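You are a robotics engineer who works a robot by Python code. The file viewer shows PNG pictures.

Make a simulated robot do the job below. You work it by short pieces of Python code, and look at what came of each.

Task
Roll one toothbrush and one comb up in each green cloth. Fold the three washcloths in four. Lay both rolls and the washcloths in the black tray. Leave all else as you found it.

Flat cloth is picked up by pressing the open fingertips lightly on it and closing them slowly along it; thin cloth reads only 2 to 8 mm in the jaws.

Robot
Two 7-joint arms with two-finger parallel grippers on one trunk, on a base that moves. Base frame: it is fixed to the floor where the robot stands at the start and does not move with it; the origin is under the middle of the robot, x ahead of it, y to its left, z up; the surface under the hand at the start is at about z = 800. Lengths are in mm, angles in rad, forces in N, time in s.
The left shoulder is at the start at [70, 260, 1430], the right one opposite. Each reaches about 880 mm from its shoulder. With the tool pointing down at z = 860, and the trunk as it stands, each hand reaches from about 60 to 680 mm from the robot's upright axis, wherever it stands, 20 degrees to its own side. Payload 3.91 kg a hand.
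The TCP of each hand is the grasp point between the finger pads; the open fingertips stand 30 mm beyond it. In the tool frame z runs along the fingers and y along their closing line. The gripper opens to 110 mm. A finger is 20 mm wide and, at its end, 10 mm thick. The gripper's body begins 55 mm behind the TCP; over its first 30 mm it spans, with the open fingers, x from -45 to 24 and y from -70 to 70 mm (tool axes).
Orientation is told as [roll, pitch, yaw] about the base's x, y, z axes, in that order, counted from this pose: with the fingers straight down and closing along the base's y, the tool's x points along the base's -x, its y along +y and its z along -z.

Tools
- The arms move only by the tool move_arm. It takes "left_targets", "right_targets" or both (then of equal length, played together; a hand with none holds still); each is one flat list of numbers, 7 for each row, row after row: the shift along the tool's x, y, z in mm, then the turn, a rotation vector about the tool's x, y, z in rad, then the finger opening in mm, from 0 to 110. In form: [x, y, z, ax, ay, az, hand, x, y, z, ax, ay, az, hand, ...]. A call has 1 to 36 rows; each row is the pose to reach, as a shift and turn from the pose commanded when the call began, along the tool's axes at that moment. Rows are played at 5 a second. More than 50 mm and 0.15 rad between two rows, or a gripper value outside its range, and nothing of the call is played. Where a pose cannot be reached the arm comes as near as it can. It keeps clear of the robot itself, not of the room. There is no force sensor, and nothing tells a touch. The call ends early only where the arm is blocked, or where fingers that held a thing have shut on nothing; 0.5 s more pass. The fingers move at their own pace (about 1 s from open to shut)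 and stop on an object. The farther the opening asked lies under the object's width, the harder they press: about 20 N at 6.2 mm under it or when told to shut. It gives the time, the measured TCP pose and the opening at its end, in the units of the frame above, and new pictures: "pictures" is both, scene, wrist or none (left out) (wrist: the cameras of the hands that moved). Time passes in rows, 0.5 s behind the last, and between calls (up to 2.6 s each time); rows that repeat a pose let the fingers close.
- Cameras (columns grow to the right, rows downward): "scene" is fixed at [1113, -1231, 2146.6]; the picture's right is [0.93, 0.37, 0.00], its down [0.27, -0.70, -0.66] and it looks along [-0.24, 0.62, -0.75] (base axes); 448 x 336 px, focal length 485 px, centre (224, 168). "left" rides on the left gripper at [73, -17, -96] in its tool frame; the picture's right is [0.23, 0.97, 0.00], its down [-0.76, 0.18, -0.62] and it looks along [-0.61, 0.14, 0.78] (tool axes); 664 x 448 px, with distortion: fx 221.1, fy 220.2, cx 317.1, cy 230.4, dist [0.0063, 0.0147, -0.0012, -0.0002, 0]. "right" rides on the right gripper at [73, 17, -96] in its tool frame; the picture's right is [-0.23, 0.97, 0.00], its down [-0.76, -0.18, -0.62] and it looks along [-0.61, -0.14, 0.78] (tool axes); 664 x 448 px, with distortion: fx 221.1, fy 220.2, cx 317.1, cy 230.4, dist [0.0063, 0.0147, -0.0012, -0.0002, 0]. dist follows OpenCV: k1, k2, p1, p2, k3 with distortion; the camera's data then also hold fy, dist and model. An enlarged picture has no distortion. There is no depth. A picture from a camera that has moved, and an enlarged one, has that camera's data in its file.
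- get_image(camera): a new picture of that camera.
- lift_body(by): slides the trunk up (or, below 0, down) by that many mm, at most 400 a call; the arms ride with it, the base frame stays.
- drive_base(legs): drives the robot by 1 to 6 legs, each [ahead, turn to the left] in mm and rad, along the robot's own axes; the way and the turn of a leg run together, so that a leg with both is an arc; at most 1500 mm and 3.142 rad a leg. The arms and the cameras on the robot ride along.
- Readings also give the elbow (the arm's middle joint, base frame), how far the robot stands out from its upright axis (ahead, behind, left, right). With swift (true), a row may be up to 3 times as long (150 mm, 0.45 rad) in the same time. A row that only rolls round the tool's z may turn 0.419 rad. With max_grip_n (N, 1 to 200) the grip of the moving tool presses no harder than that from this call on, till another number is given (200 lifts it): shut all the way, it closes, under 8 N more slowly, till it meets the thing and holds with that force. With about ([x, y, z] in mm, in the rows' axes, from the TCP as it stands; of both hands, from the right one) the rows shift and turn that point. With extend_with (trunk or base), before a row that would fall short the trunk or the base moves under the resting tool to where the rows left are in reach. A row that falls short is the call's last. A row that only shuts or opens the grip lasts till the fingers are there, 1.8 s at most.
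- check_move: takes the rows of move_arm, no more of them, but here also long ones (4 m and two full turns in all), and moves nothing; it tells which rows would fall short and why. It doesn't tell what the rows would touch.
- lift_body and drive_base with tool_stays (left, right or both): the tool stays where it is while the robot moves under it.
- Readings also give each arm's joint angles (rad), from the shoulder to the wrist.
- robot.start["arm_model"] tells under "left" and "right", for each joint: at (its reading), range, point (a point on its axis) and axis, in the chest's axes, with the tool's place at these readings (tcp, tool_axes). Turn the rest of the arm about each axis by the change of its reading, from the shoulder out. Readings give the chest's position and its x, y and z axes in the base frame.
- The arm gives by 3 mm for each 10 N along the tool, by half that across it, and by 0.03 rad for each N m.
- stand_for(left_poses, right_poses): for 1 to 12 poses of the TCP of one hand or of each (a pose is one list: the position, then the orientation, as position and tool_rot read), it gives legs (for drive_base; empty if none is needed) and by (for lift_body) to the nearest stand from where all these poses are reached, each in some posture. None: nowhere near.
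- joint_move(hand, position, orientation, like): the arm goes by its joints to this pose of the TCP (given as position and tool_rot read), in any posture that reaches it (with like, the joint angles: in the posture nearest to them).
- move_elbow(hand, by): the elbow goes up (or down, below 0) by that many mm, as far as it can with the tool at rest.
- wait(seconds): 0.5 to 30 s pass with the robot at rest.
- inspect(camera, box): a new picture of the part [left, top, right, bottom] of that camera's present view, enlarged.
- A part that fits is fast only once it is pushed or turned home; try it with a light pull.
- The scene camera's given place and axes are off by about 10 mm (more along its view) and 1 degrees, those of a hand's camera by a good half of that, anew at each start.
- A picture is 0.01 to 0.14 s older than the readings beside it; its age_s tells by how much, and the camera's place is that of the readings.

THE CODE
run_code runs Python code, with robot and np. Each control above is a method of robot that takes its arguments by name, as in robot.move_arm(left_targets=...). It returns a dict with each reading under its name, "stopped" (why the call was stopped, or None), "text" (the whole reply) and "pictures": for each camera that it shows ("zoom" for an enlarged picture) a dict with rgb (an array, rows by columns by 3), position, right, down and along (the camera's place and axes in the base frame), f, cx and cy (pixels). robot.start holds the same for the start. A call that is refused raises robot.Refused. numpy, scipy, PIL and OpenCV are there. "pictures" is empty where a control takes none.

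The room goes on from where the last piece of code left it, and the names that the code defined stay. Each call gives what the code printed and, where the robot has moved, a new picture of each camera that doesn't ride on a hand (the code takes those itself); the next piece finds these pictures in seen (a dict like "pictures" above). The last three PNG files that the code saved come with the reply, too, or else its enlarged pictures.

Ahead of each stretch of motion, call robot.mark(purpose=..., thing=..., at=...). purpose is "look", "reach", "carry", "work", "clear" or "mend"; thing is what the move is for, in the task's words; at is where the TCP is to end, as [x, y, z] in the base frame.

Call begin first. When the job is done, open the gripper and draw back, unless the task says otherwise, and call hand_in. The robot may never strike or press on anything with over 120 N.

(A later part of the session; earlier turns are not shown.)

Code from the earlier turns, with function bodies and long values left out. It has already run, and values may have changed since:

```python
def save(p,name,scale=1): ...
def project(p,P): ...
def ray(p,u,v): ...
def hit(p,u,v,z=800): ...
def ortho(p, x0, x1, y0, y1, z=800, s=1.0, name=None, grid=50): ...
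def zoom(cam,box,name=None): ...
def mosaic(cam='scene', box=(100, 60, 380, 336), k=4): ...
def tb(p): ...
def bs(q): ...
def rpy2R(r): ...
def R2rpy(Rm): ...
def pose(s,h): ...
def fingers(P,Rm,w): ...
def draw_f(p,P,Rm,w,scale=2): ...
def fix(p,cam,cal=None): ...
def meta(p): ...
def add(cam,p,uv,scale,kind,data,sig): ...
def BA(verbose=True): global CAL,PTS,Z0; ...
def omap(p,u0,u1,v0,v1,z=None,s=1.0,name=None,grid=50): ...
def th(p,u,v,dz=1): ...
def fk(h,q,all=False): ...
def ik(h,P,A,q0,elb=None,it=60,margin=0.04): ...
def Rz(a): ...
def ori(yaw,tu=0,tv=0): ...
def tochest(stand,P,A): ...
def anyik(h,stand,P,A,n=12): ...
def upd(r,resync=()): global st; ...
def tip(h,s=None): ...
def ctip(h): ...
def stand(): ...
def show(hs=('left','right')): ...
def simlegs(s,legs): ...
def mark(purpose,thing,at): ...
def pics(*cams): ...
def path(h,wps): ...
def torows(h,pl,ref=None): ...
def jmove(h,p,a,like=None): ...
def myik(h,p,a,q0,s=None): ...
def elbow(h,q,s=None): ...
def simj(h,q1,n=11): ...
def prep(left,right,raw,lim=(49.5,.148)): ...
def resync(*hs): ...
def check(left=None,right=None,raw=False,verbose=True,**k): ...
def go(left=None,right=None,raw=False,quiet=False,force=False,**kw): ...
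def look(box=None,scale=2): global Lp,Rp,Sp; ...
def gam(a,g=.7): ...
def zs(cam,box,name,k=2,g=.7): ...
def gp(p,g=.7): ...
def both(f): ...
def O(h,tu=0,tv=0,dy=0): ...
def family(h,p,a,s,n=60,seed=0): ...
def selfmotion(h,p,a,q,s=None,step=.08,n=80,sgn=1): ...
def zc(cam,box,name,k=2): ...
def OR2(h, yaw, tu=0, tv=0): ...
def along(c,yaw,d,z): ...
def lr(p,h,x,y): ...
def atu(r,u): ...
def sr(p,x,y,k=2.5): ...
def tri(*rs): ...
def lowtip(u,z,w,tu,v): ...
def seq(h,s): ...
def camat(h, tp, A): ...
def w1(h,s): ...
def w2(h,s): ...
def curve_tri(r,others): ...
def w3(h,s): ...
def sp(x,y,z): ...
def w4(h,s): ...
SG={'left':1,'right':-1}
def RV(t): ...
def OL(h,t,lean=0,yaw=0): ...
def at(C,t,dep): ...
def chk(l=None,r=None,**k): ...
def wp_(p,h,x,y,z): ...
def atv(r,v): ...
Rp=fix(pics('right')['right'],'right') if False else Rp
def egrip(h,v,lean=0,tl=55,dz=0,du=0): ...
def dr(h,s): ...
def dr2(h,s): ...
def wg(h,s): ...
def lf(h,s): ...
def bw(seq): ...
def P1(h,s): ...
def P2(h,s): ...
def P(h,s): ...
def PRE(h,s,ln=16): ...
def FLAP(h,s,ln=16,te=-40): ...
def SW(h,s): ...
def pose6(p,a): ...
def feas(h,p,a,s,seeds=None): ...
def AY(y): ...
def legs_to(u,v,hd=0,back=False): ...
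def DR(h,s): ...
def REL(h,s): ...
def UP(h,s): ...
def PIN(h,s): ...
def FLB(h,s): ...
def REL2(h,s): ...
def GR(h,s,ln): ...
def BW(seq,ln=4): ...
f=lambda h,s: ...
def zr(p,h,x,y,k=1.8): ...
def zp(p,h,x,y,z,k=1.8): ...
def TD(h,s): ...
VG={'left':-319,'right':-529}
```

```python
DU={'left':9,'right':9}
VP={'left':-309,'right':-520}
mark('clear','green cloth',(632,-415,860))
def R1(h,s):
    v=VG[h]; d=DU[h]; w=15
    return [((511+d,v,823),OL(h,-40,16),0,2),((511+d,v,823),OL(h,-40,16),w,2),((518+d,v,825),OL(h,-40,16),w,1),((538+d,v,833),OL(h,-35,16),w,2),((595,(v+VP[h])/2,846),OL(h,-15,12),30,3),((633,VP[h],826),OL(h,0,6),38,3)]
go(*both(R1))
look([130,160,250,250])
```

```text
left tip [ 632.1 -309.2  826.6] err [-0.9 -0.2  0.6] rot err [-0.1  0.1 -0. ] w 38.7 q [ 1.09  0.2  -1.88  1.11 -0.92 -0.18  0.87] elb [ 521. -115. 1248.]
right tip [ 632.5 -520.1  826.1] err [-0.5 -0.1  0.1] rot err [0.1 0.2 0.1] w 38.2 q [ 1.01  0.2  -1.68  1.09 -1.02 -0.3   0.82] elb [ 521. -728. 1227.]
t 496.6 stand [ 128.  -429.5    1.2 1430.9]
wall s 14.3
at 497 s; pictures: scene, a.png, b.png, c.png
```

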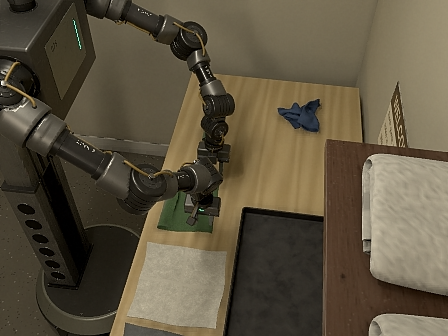

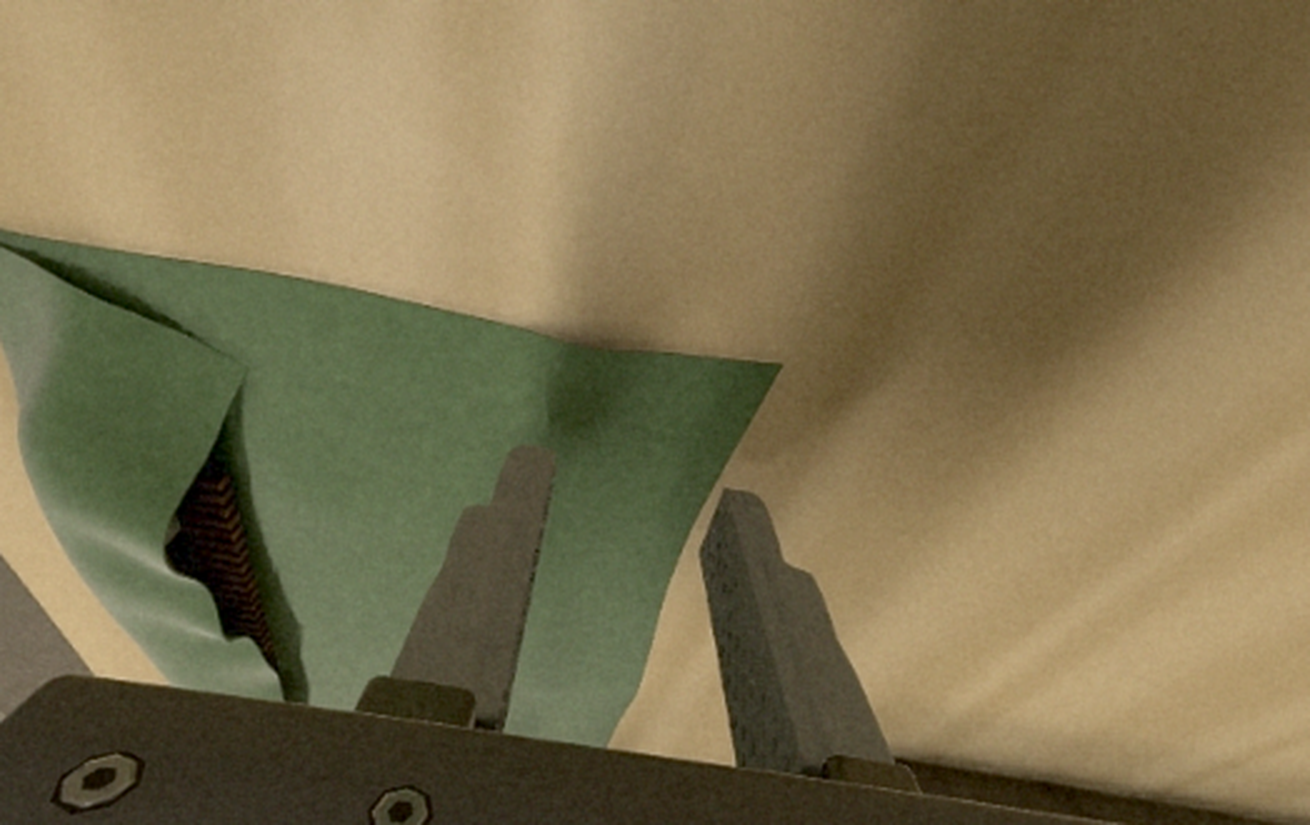

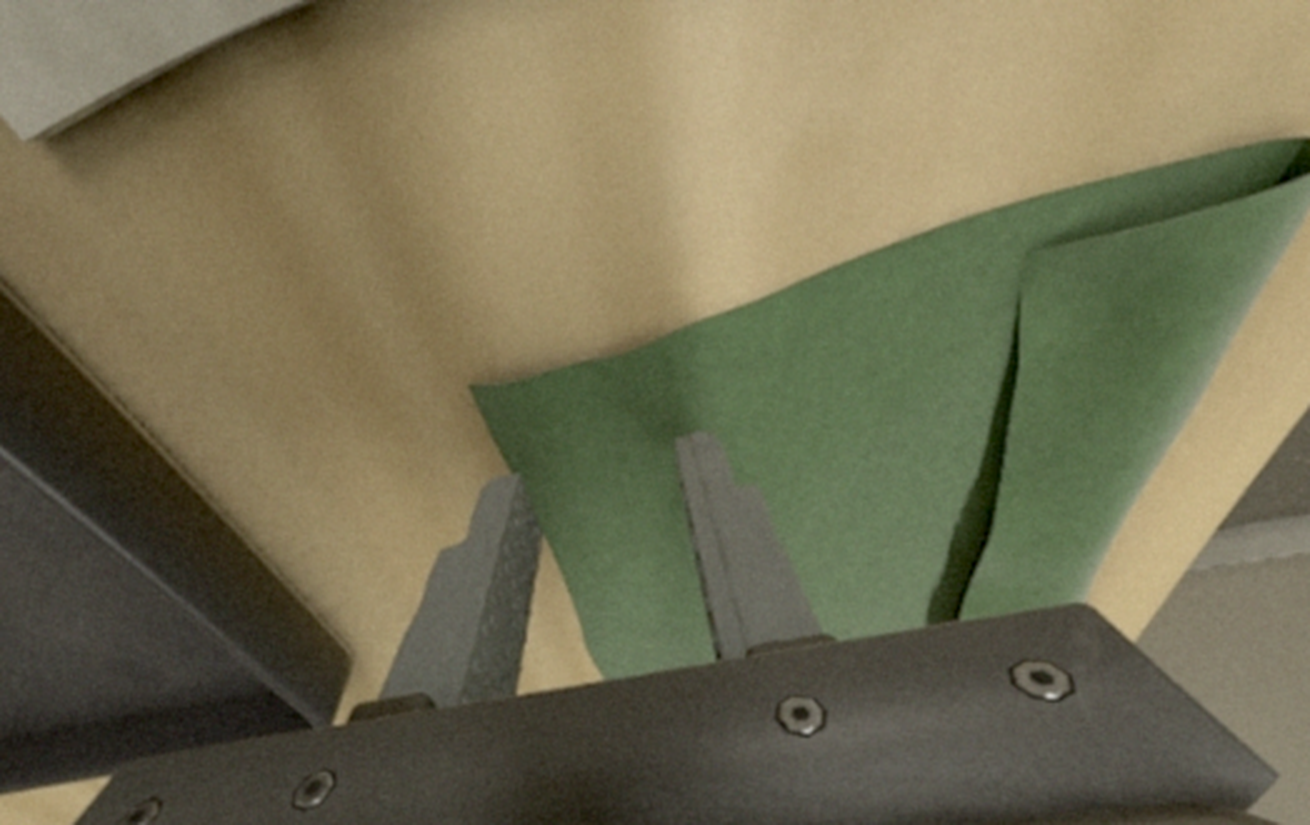

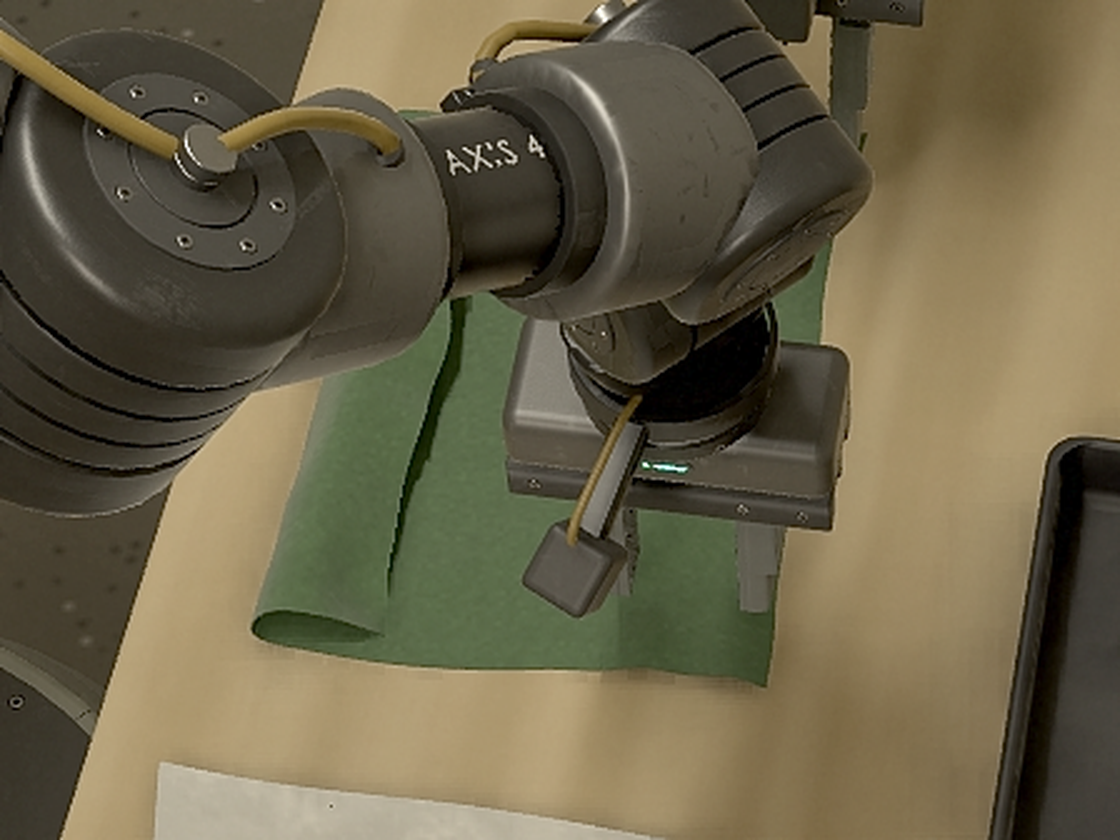

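```python
for p in [(782,365),(735,450),(690,535),(665,600),(640,690)]: print('L far',wp_(Lp,'left',*p,801))
for p in [(471,385),(510,470),(555,560),(585,635)]: print('R far',wp_(Rp,'right',*p,801))
print('L side',wp_(Lp,'left',560,340,801),'R side',wp_(Rp,'right',680,330,801))
print('A corners',wp_(Lp,'left',246,368,803),wp_(Rp,'right',1027,255,803),sp(384,632,803))
print('fold',sp(253,626,808),sp(300,450,808),sp(322,378,808),wp_(Lp,'left',20,440,812))
print('A edge',sp(400,520,808),sp(420,440,814),sp(448,330,818))
```

```text
L far [ 660.6 -276.3  801. ]
L far [ 658.3 -301.   801. ]
L far [ 655.9 -332.9  801. ]
L far [ 656.7 -363.3  801. ]
L far [ 662.1 -419.   801. ]
R far [ 662.2 -544.1  801. ]
R far [ 661.7 -516.6  801. ]
R far [ 659.7 -478.2  801. ]
R far [ 660.4 -436.4  801. ]
L side [ 607.2 -283.1  801. ] R side [ 605.9 -544.9  801. ]
A corners [ 532.9 -308.   803. ] [ 525.7 -542.4  803. ] [ 525.1 -543.5  803. ]
fold [ 479.2 -551.3  808. ] [ 477.9 -471.6  808. ] [ 478.4 -437.3  808. ] [ 478. -338.  812.]
A edge [ 521.3 -497.5  808. ] [ 522.2 -464.8  814. ] [ 522.7 -415.4  818. ]
at 497 s; pictures: none, as the robot has not moved
```

```python
VP={'left':-305,'right':-519}; UP_={'left':630,'right':633.5}
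mark('reach','green cloth',(632,-412,830))
go(*both(lambda h,s:[((UP_[h],VP[h],808),OL(h,0,5),38,2)]+PIN(h,s)),max_grip_n=20)
look([130,160,250,250])
```

```text
left tip [ 629.5 -306.   802. ] err [-0.5 -1.   0.3] rot err [-0.1  0.1  0.2] w 2.1 q [ 1.05  0.17 -1.89  1.02 -0.89 -0.18  0.83] elb [ 514. -128. 1233.]
right tip [ 633.9 -518.8  802.3] err [0.4 0.2 0.6] rot err [ 0.1 -0.1 -0. ] w 2.1 q [ 0.98  0.16 -1.7   0.97 -0.97 -0.29  0.76] elb [ 514. -710. 1215.]
t 501.2 stand [ 128.  -429.5    1.2 1430.8]
wall s 20.6
at 502 s; pictures: scene, a.png, b.png, c.png
```

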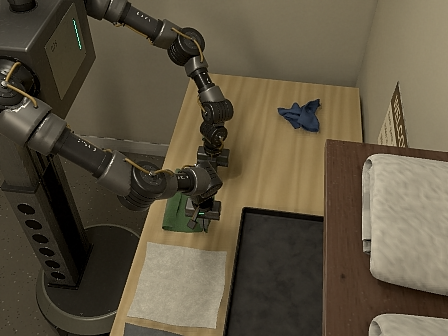

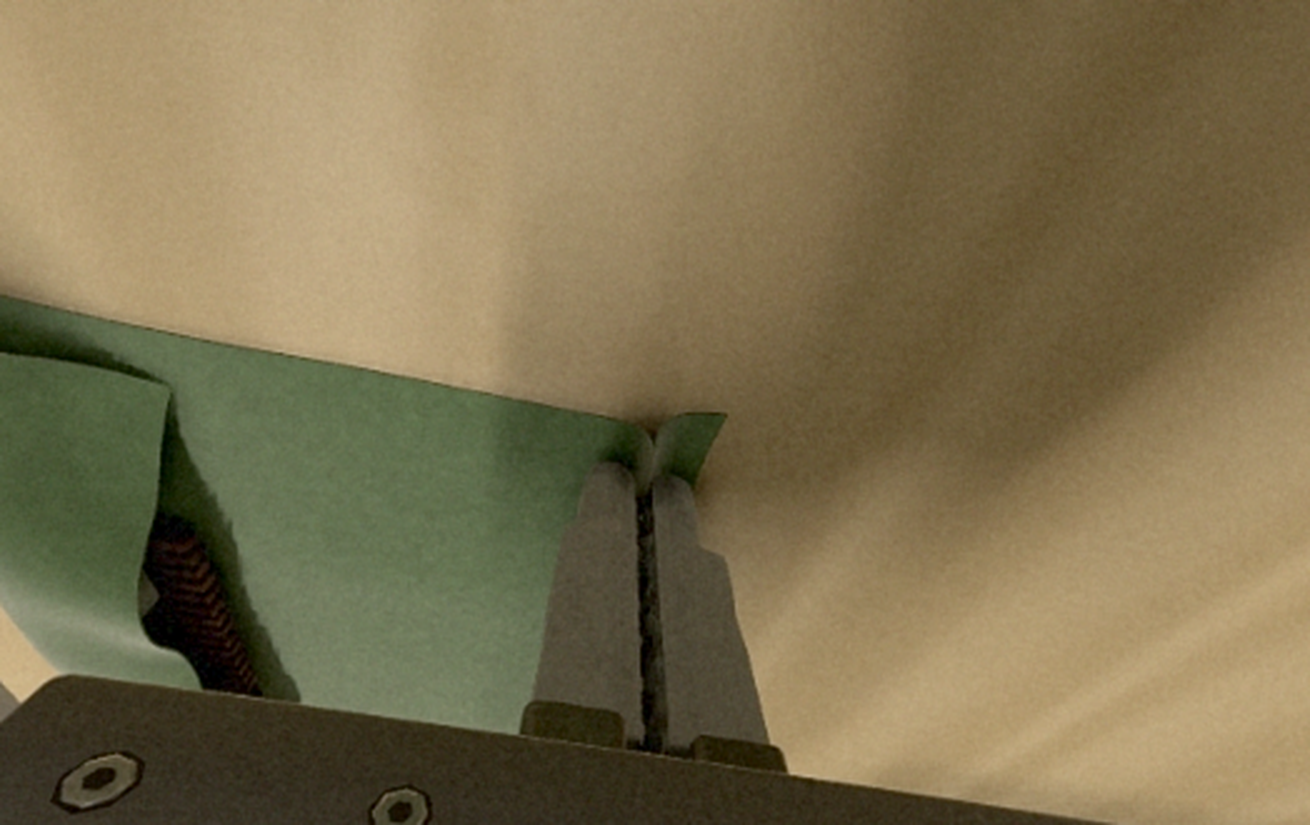

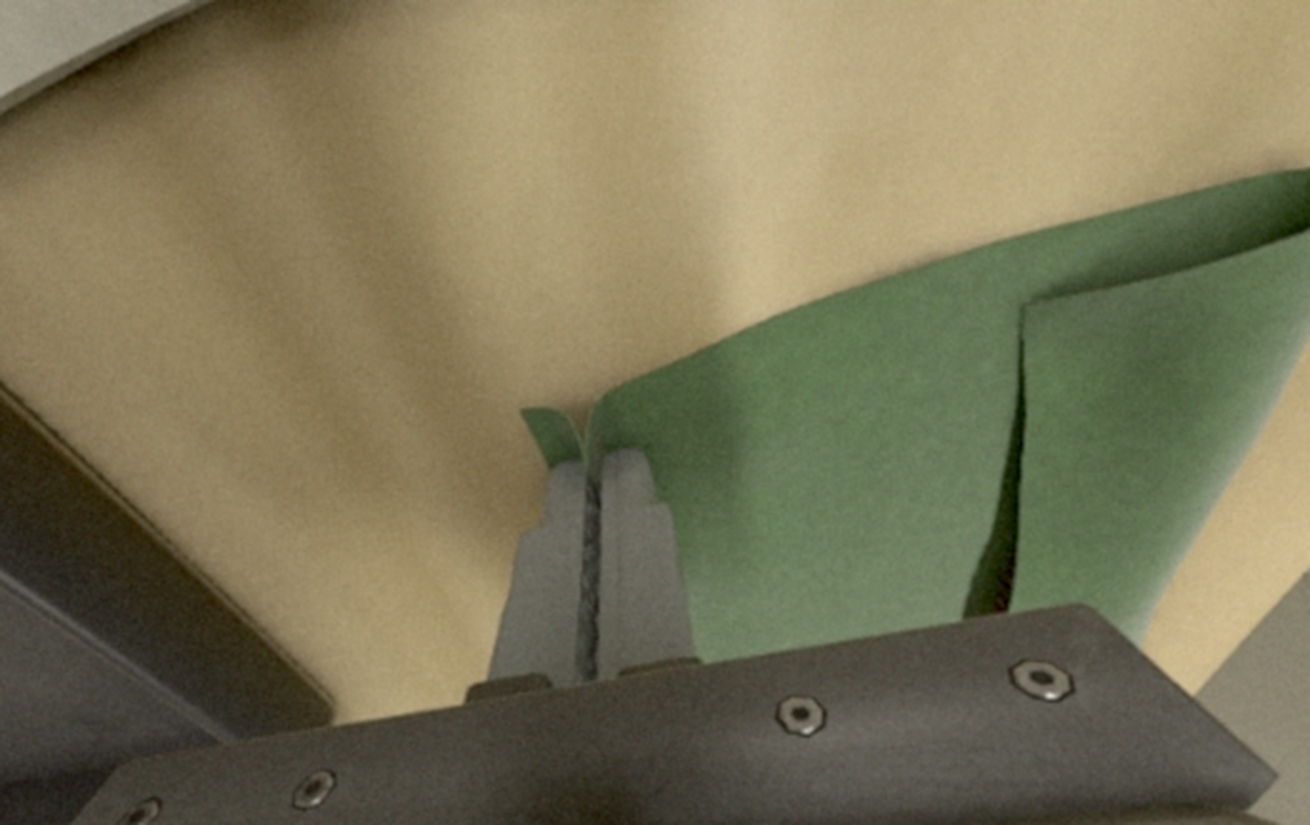

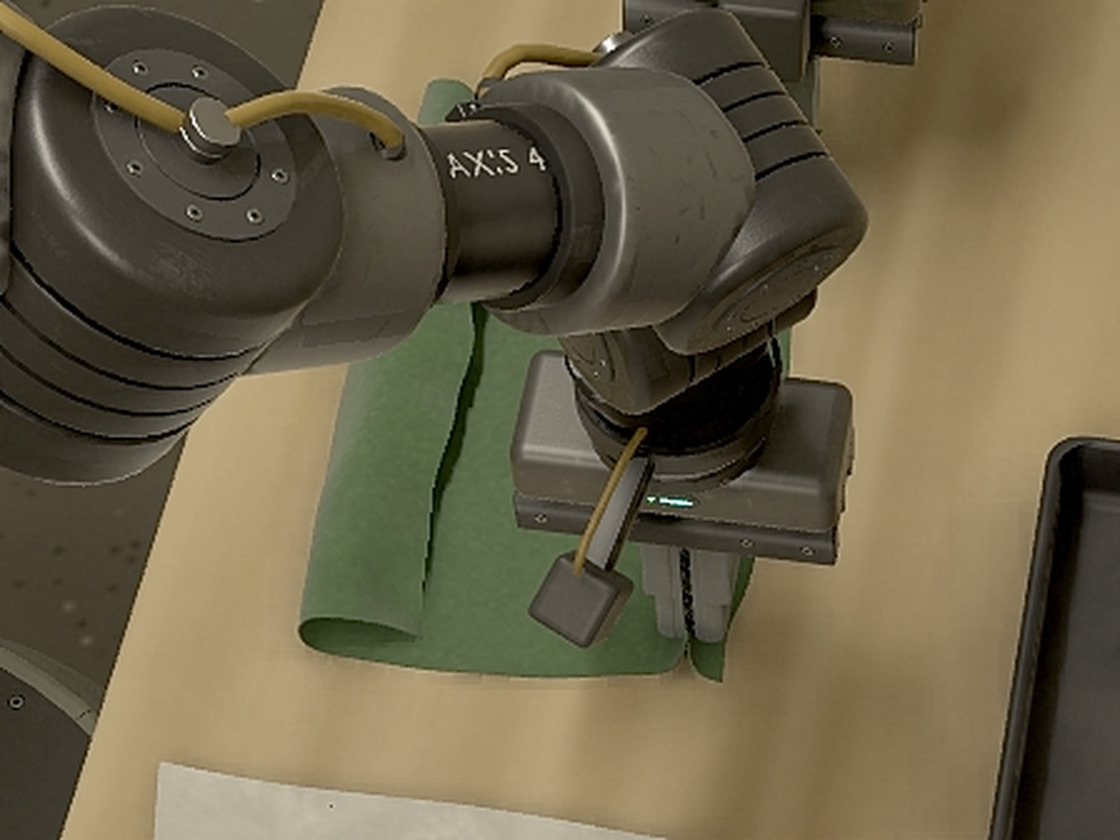

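```python
print('A corners',wp_(Lp,'left',170,386,805),wp_(Rp,'right',1024,307,803),sp(421,639,803))
print('fold',sp(300,630,809),sp(322,490,808),sp(347,370,808),sp(425,90,812))
print('A edge',sp(430,520,810),sp(452,420,815),sp(472,330,818))
print('comb front',wp_(Lp,'left',190,530,805),wp_(Lp,'left',255,680,805))
for h in ('left','right'):
    print(h,[ (tuple(np.round(w[0],0)),) for w in FLB(h,SG[h])][:1])
```

```text
A corners [ 530.5 -296.9  805. ] [ 540.1 -540.7  803. ] [ 538.9 -544.5  803. ]
fold [ 496.5 -551.2  809. ] [ 490.1 -488.4  808. ] [ 486.9 -432.2  808. ] [ 487.5 -292.9  812. ]
A edge [ 532.6 -497.2  810. ] [ 532.2 -454.7  815. ] [ 531.6 -414.   818. ]
comb front [ 523.  -337.3  805. ] [ 525.1 -402.1  805. ]
left [((np.float64(630.0), np.float64(-305.0), np.float64(812.0)),)]
right [((np.float64(628.0), np.float64(-519.0), np.float64(812.0)),)]
at 502 s; pictures: none, as the robot has not moved
```

```python
VP={'left':-306,'right':-520}; DB={'left':0,'right':4}
def FLB2(h,s):
    return [((u+DB[h],VP[h]+dv,z),OL(h,t,ln),0,n) for u,dv,z,t,ln,n in [(629,0,812,3,6,2),(618,-1,843,14,10,2),(586,-3,876,28,15,3),(537,-5,892,42,16,3),(492,-6,878,50,16,2),(468,-6,851,52,16,2),(459,-6,829,52,16,2)]]
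mark('work','green cloth',(437,-418,847))
go(*both(FLB2))
look([130,160,250,250])
```

```text
left tip [ 458.7 -311.9  829.9] err [-0.3  0.1  0.9] rot err [0.1 0.4 0.1] w 2.1 q [ 0.33  0.48 -2.    1.68  1.19 -0.66 -0.76] elb [ 289.  -15. 1097.]
right tip [ 463.2 -526.1  829.3] err [ 0.2 -0.1  0.3] rot err [ 0.1  0.1 -0. ] w 2.1 q [ 0.3   0.45 -1.97  1.65  1.23 -0.67 -0.78] elb [ 298. -825. 1089.]
t 506.1 stand [ 128.2 -429.5    1.2 1430.8]
wall s 25.9
at 506 s; pictures: scene, a.png, b.png, c.png
```

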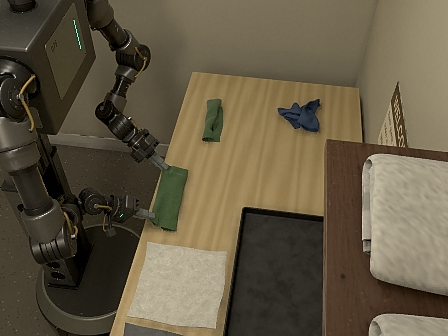

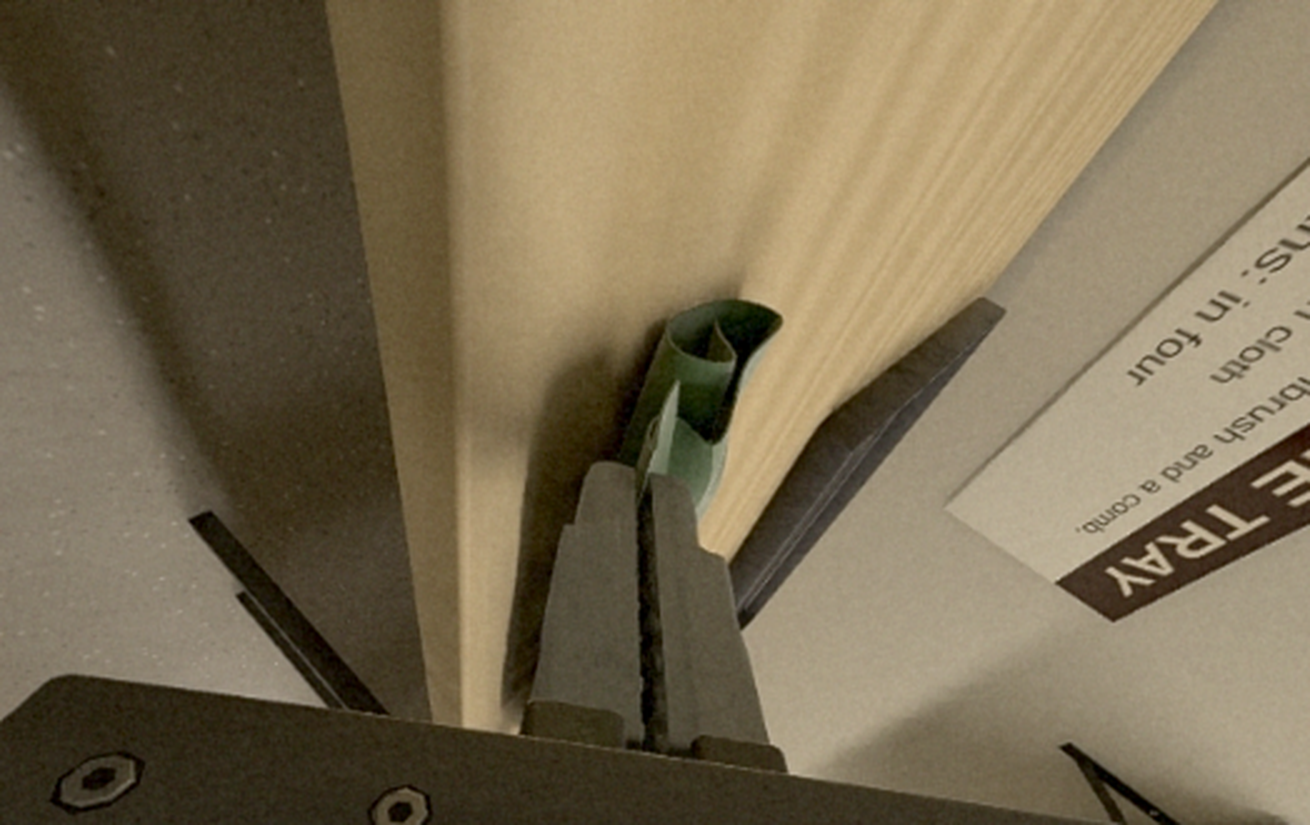

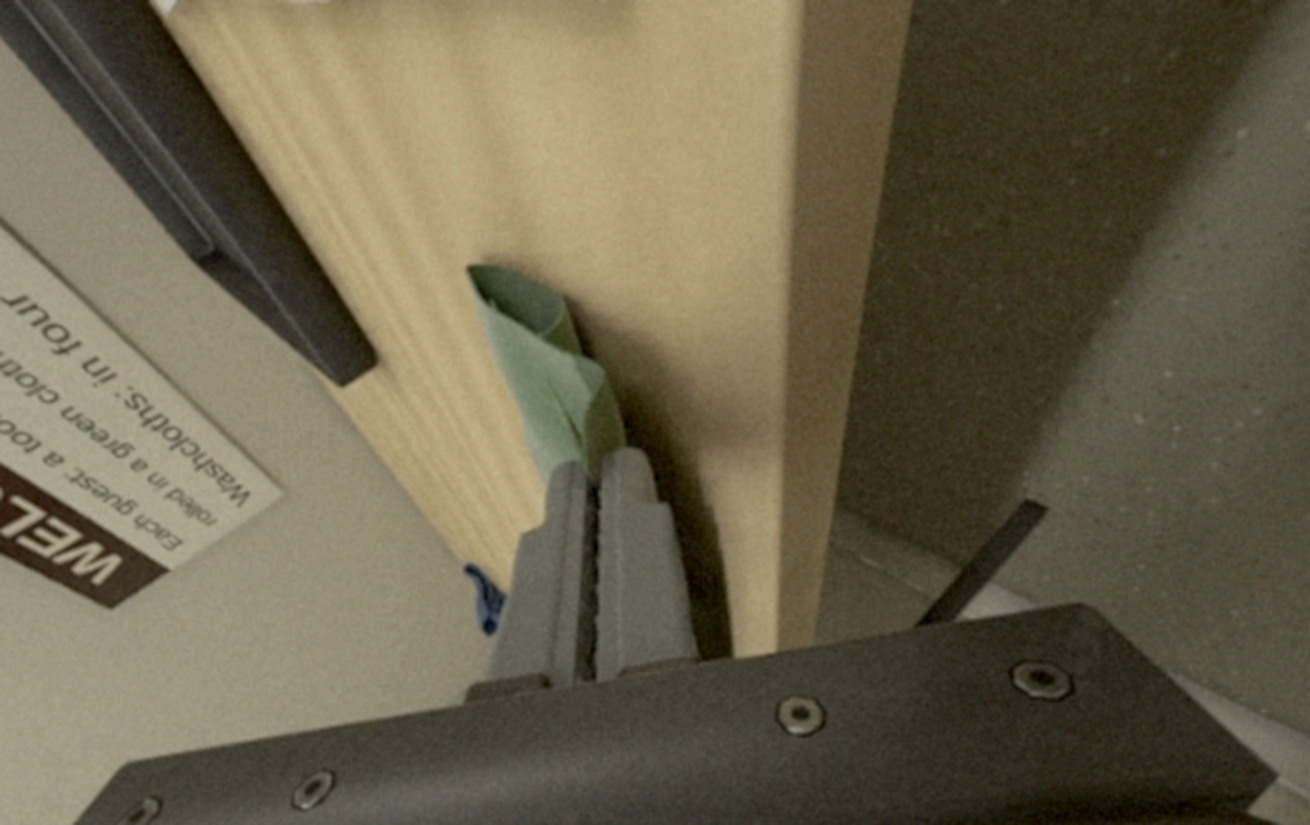

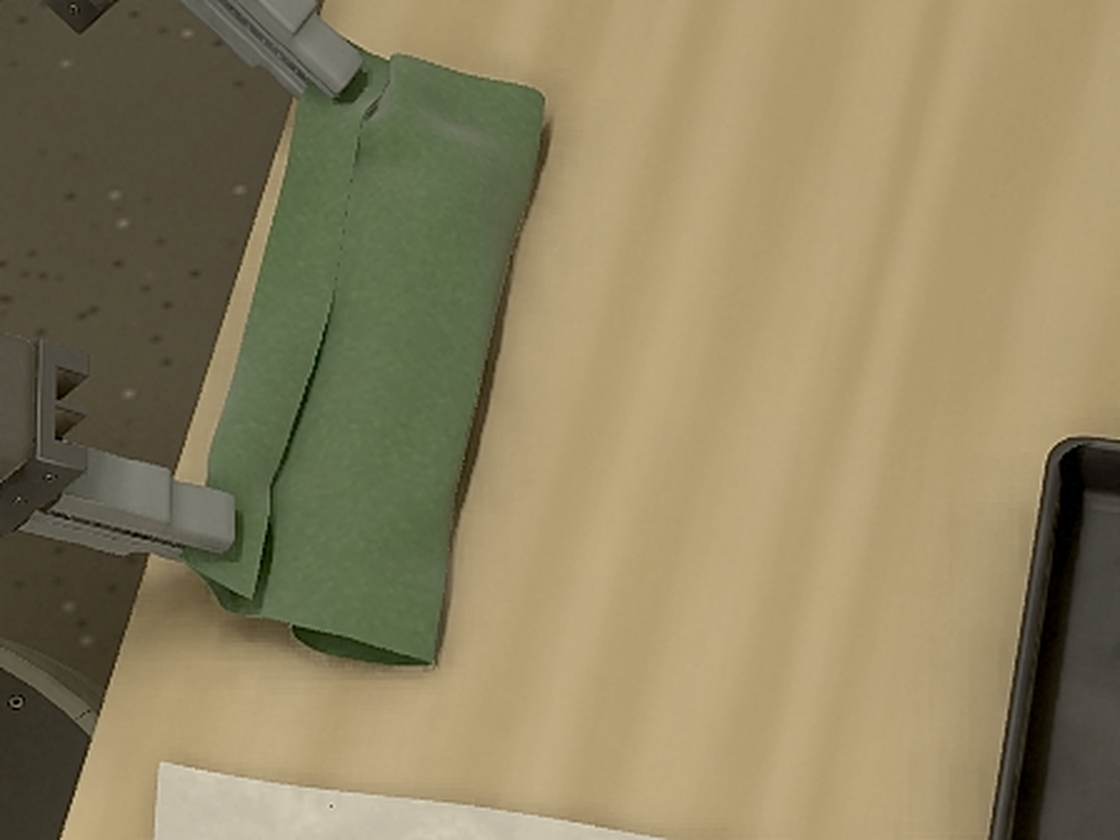

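```python
VS={'left':-306,'right':-533}
def R2(h,s):
    v=VP[h]-6; d=DB[h]
    return [((454+d,v,823),OL(h,52,16),0,2),((457+d,v,828),OL(h,52,16),20,2),((450+d,v,831),OL(h,52,16),24,1),((428+d,v,842),OL(h,48,16),28,2),((450,(v+VS[h])/2,868),OL(h,28,13),46,3),((512,VS[h],852),OL(h,2,7),66,4)]
mark('clear','green cloth',(512,-420,882))
go(*both(R2))
look([130,160,250,250])
```

```text
left tip [ 512.1 -307.   852.3] err [ 0.1 -1.   0.3] rot err [ 0.1 -0.1 -0. ] w 66.0 q [ 0.66  0.39 -1.22  1.63 -1.35 -0.79  0.92] elb [ 419.  -46. 1152.]
right tip [ 511.7 -534.   852.3] err [-0.3 -1.   0.3] rot err [0.2 0.1 0.1] w 66.0 q [-0.07 -0.16 -0.09  1.75 -0.47 -1.66 -1.01] elb [ 207. -625. 1057.]
t 512.6 stand [ 127.5 -429.6    1.2 1431.1]
wall s 14.7
at 513 s; pictures: scene, a.png, b.png, c.png
```

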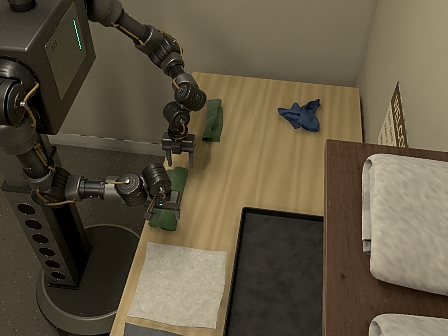

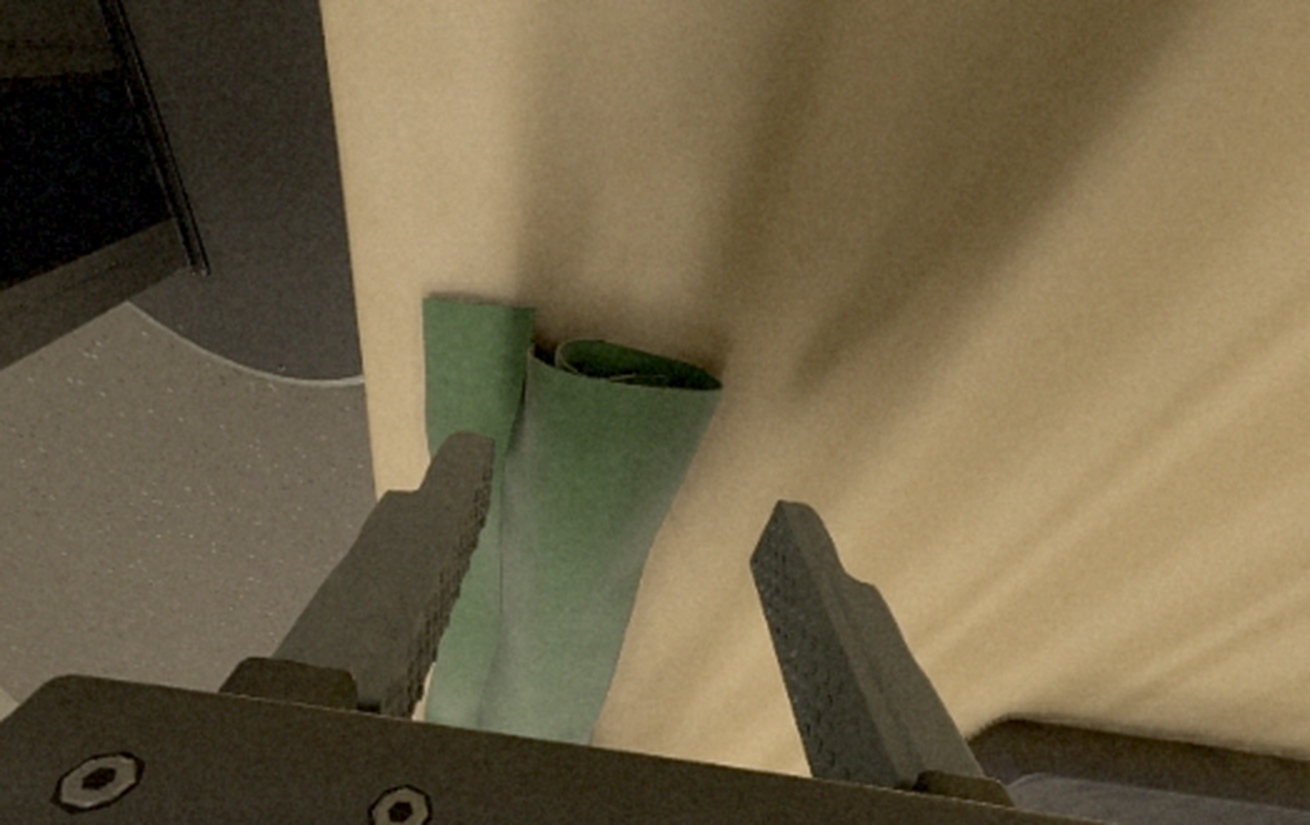

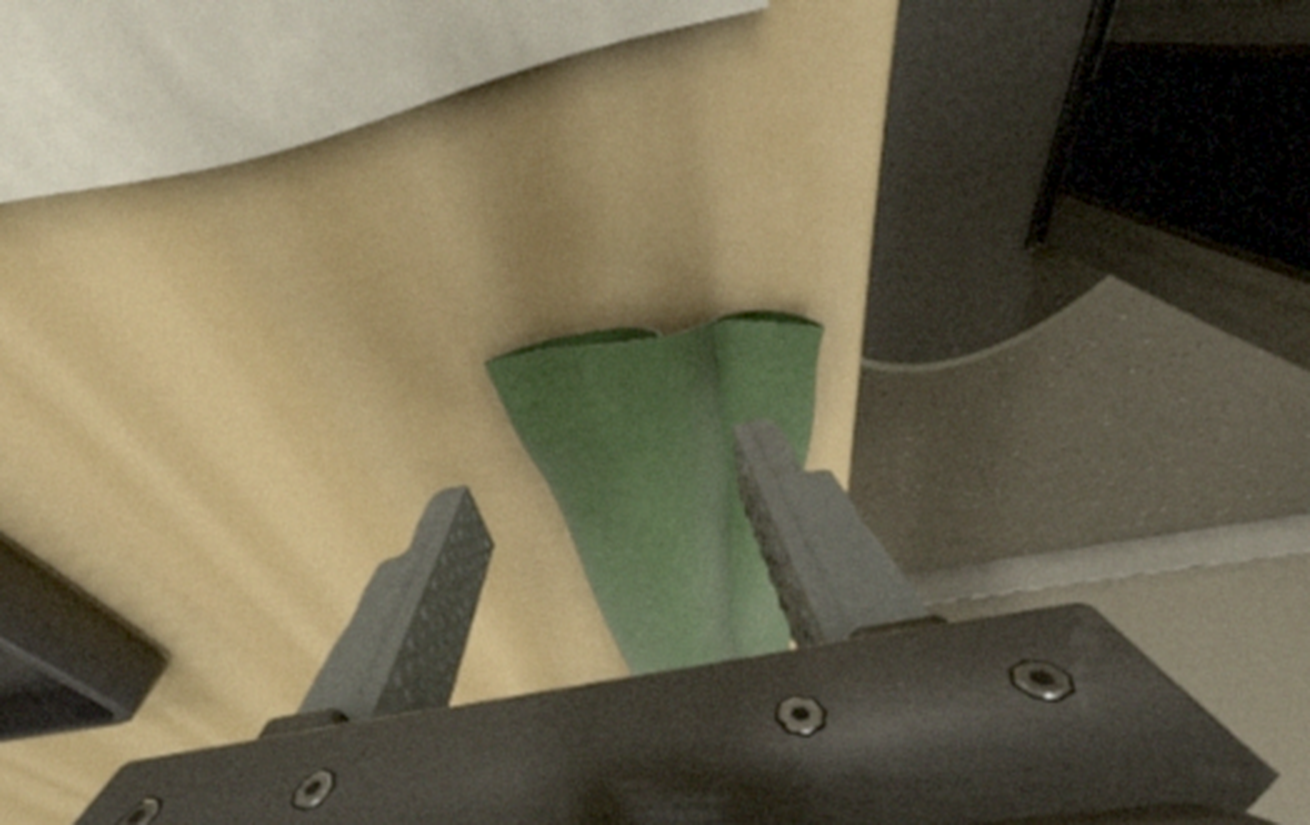

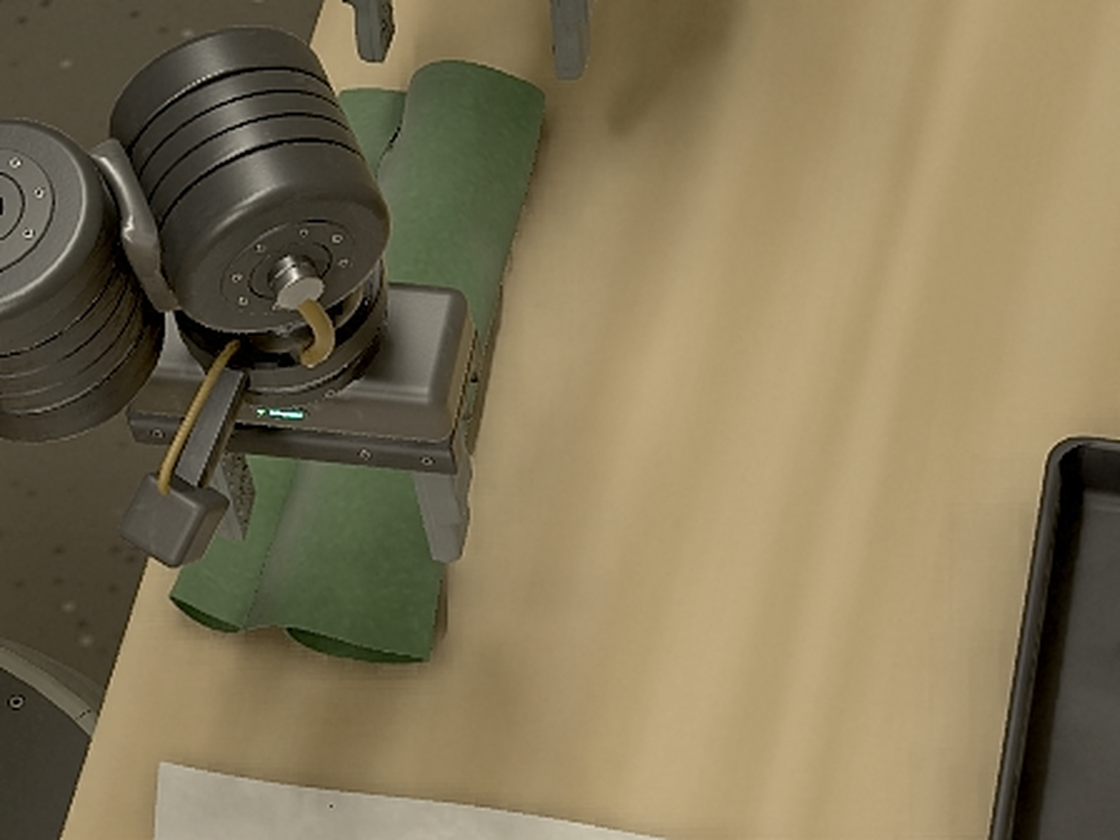

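```python
print('L front',tri(sr(Sp,545,95),lr(Lp,'left',722,388)))
print('L crease',tri(sr(Sp,342,90),lr(Lp,'left',424,298)))
print('L hem',tri(sr(Sp,405,93),lr(Lp,'left',535,309)))
print('L shoulder',tri(sr(Sp,415,72),lr(Lp,'left',530,355)))
print('L inner rear',wp_(Lp,'left',557,358,812))
print('L front line',[wp_(Lp,'left',*p,810) for p in [(700,440),(660,530),(625,630),(592,740)]])
print('L hem line',[wp_(Lp,'left',*p,808) for p in [(520,400),(503,480),(497,620)]])
print('R front',tri(sr(Sp,430,659),lr(Rp,'right',487,363)))
print('R crease',tri(sr(Sp,170,597),lr(Rp,'right',823,326)))
print('R hem',tri(sr(Sp,245,628),lr(Rp,'right',717,322)))
print('R rear',tri(sr(Sp,288,630),lr(Rp,'right',660,335)))
print('R front line',[wp_(Rp,'right',*p,808) for p in [(520,430),(560,510),(600,600),(628,668)]])
zs('left',[220,100,380,220],'a.png'); zs('right',[250,100,410,220],'b.png')
print([(j['at'],j['range']) for j in robot.start['arm_model']['right']['joints']] if 'joints' in robot.start['arm_model']['right'] else robot.start['arm_model']['right'].keys())
```

```text
L front (array([ 534.6, -289.4,  812.9]), [0.6, 0.6])
L crease (array([ 451.6, -288.5,  801.2]), [0.4, 0.4])
L hem (array([ 478.6, -285.4,  800.2]), [1.6, 1.6])
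L shoulder (array([ 482.3, -289.5,  818.2]), [0.8, 0.8])
L inner rear [ 488.2 -291.8  812. ]
L front line [array([ 534.3, -308.2,  810. ]), array([ 532.4, -345.8,  810. ]), array([ 533.2, -403. ,  810. ]), array([ 537.7, -500.3,  810. ])]
L hem line [array([ 479.4, -308.4,  808. ]), array([ 476.7, -338.1,  808. ]), array([ 479.7, -410.9,  808. ])]
R front (array([ 543.9, -552.7,  803.2]), [0.0, 0.0])
R crease (array([ 445.6, -541.6,  805.3]), [0.2, 0.2])
R hem (array([ 474.5, -547.7,  800.5]), [0.1, 0.1])
R rear (array([ 491.4, -550.1,  806.2]), [0.2, 0.2])
R front line [array([ 540.6, -531.4,  808. ]), array([ 537.9, -496.9,  808. ]), array([ 535.9, -445.6,  808. ]), array([ 534.9, -393.4,  808. ])]
dict_keys(['at', 'range', 'point', 'axis', 'slides', 'tcp', 'tool_axes'])
at 513 s; pictures: a.png, b.png
```

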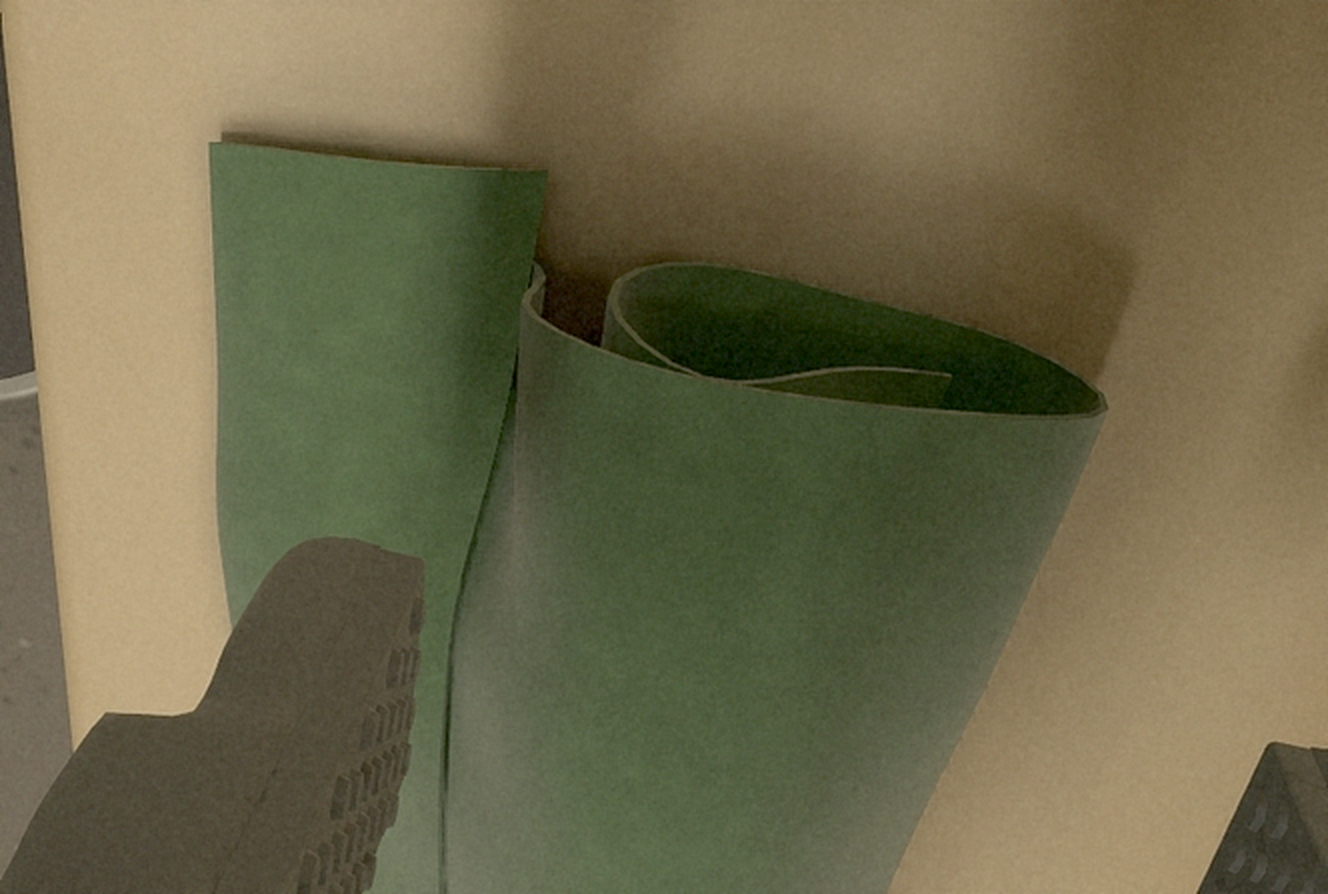

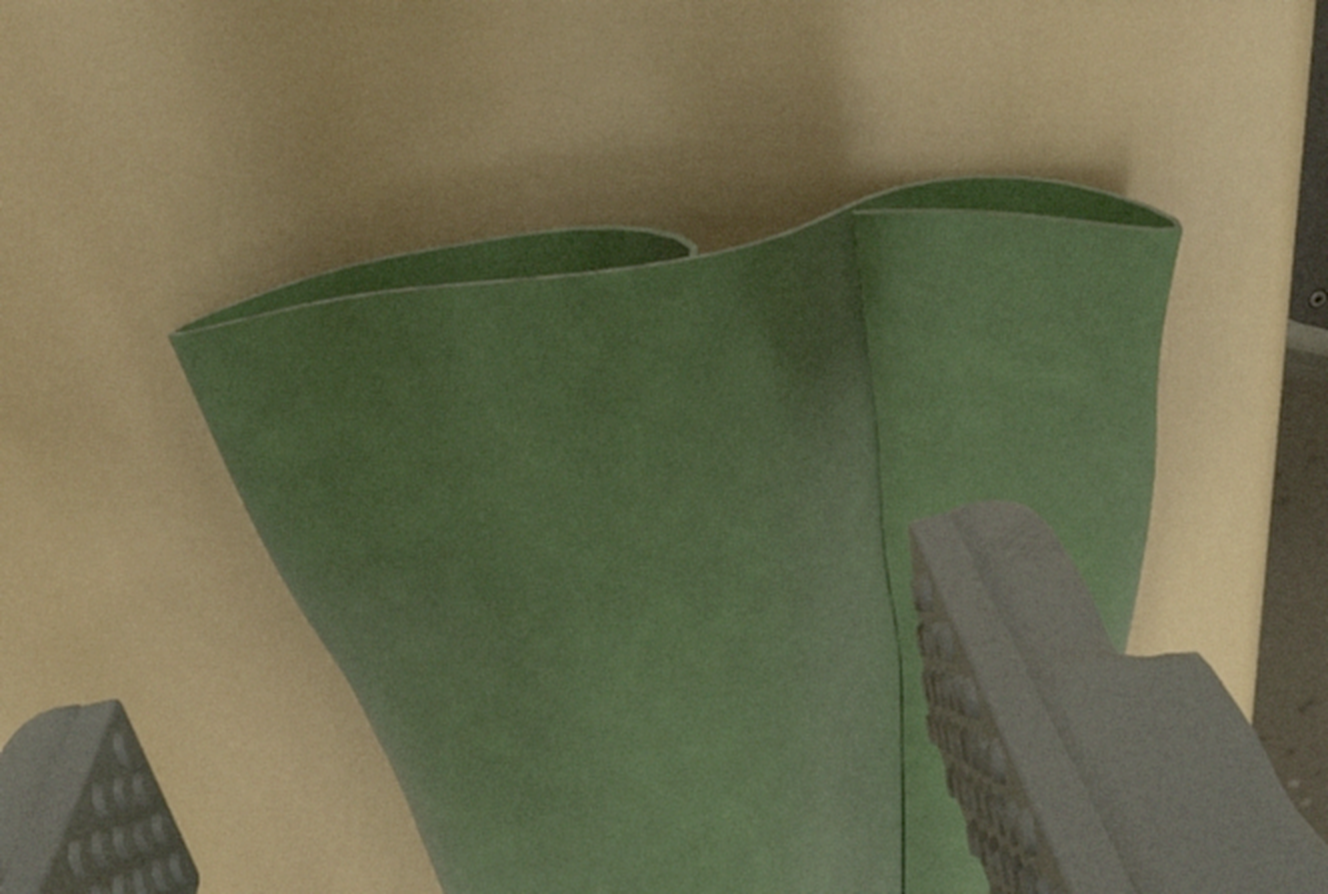

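```python
VS={'left':-305,'right':-534}
Lw=[((510,VS['left'],822),OL('left',-2,5),68,2),((510,VS['left'],803.8),OL('left',-2.5,5),68,3),((510,VS['left'],803.8),OL('left',-2.5,5),40,4),((510,VS['left'],804.3),OL('left',-2.5,5),10,5),((510,VS['left'],804.6),OL('left',-2.5,5),0,2)]
Rw=[((517,VS['right'],822),OL('right',0,5),62,2),((517.5,VS['right'],802.0),OL('right',-1,5),62,3),((515,VS['right'],802.2),OL('right',-1.5,5),38,4),((512,VS['right'],802.8),OL('right',-2,5),10,5),((512,VS['right'],803.2),OL('right',-2,5),0,2)]
mark('reach','green roll',(511,-420,834))
go(Lw,Rw,max_grip_n=12)
look([130,160,250,250])
```

```text
left tip [ 511.1 -306.   805.3] err [ 1.1 -1.   0.7] rot err [ 0.1  0.1 -0.2] w 3.9 q [ 0.72  0.34 -1.4   1.42 -1.19 -0.66  0.82] elb [ 435.  -65. 1158.]
right tip [ 512.  -534.4  803.6] err [ 0.  -0.4  0.4] rot err [-0. -0. -0.] w 5.5 q [-0.01 -0.09 -0.17  1.55 -0.44 -1.57 -0.94] elb [ 231. -646. 1054.]
t 517.0 stand [ 127.9 -429.5    1.2 1430.8]
wall s 22.6
at 517 s; pictures: scene, a.png, b.png, c.png
```

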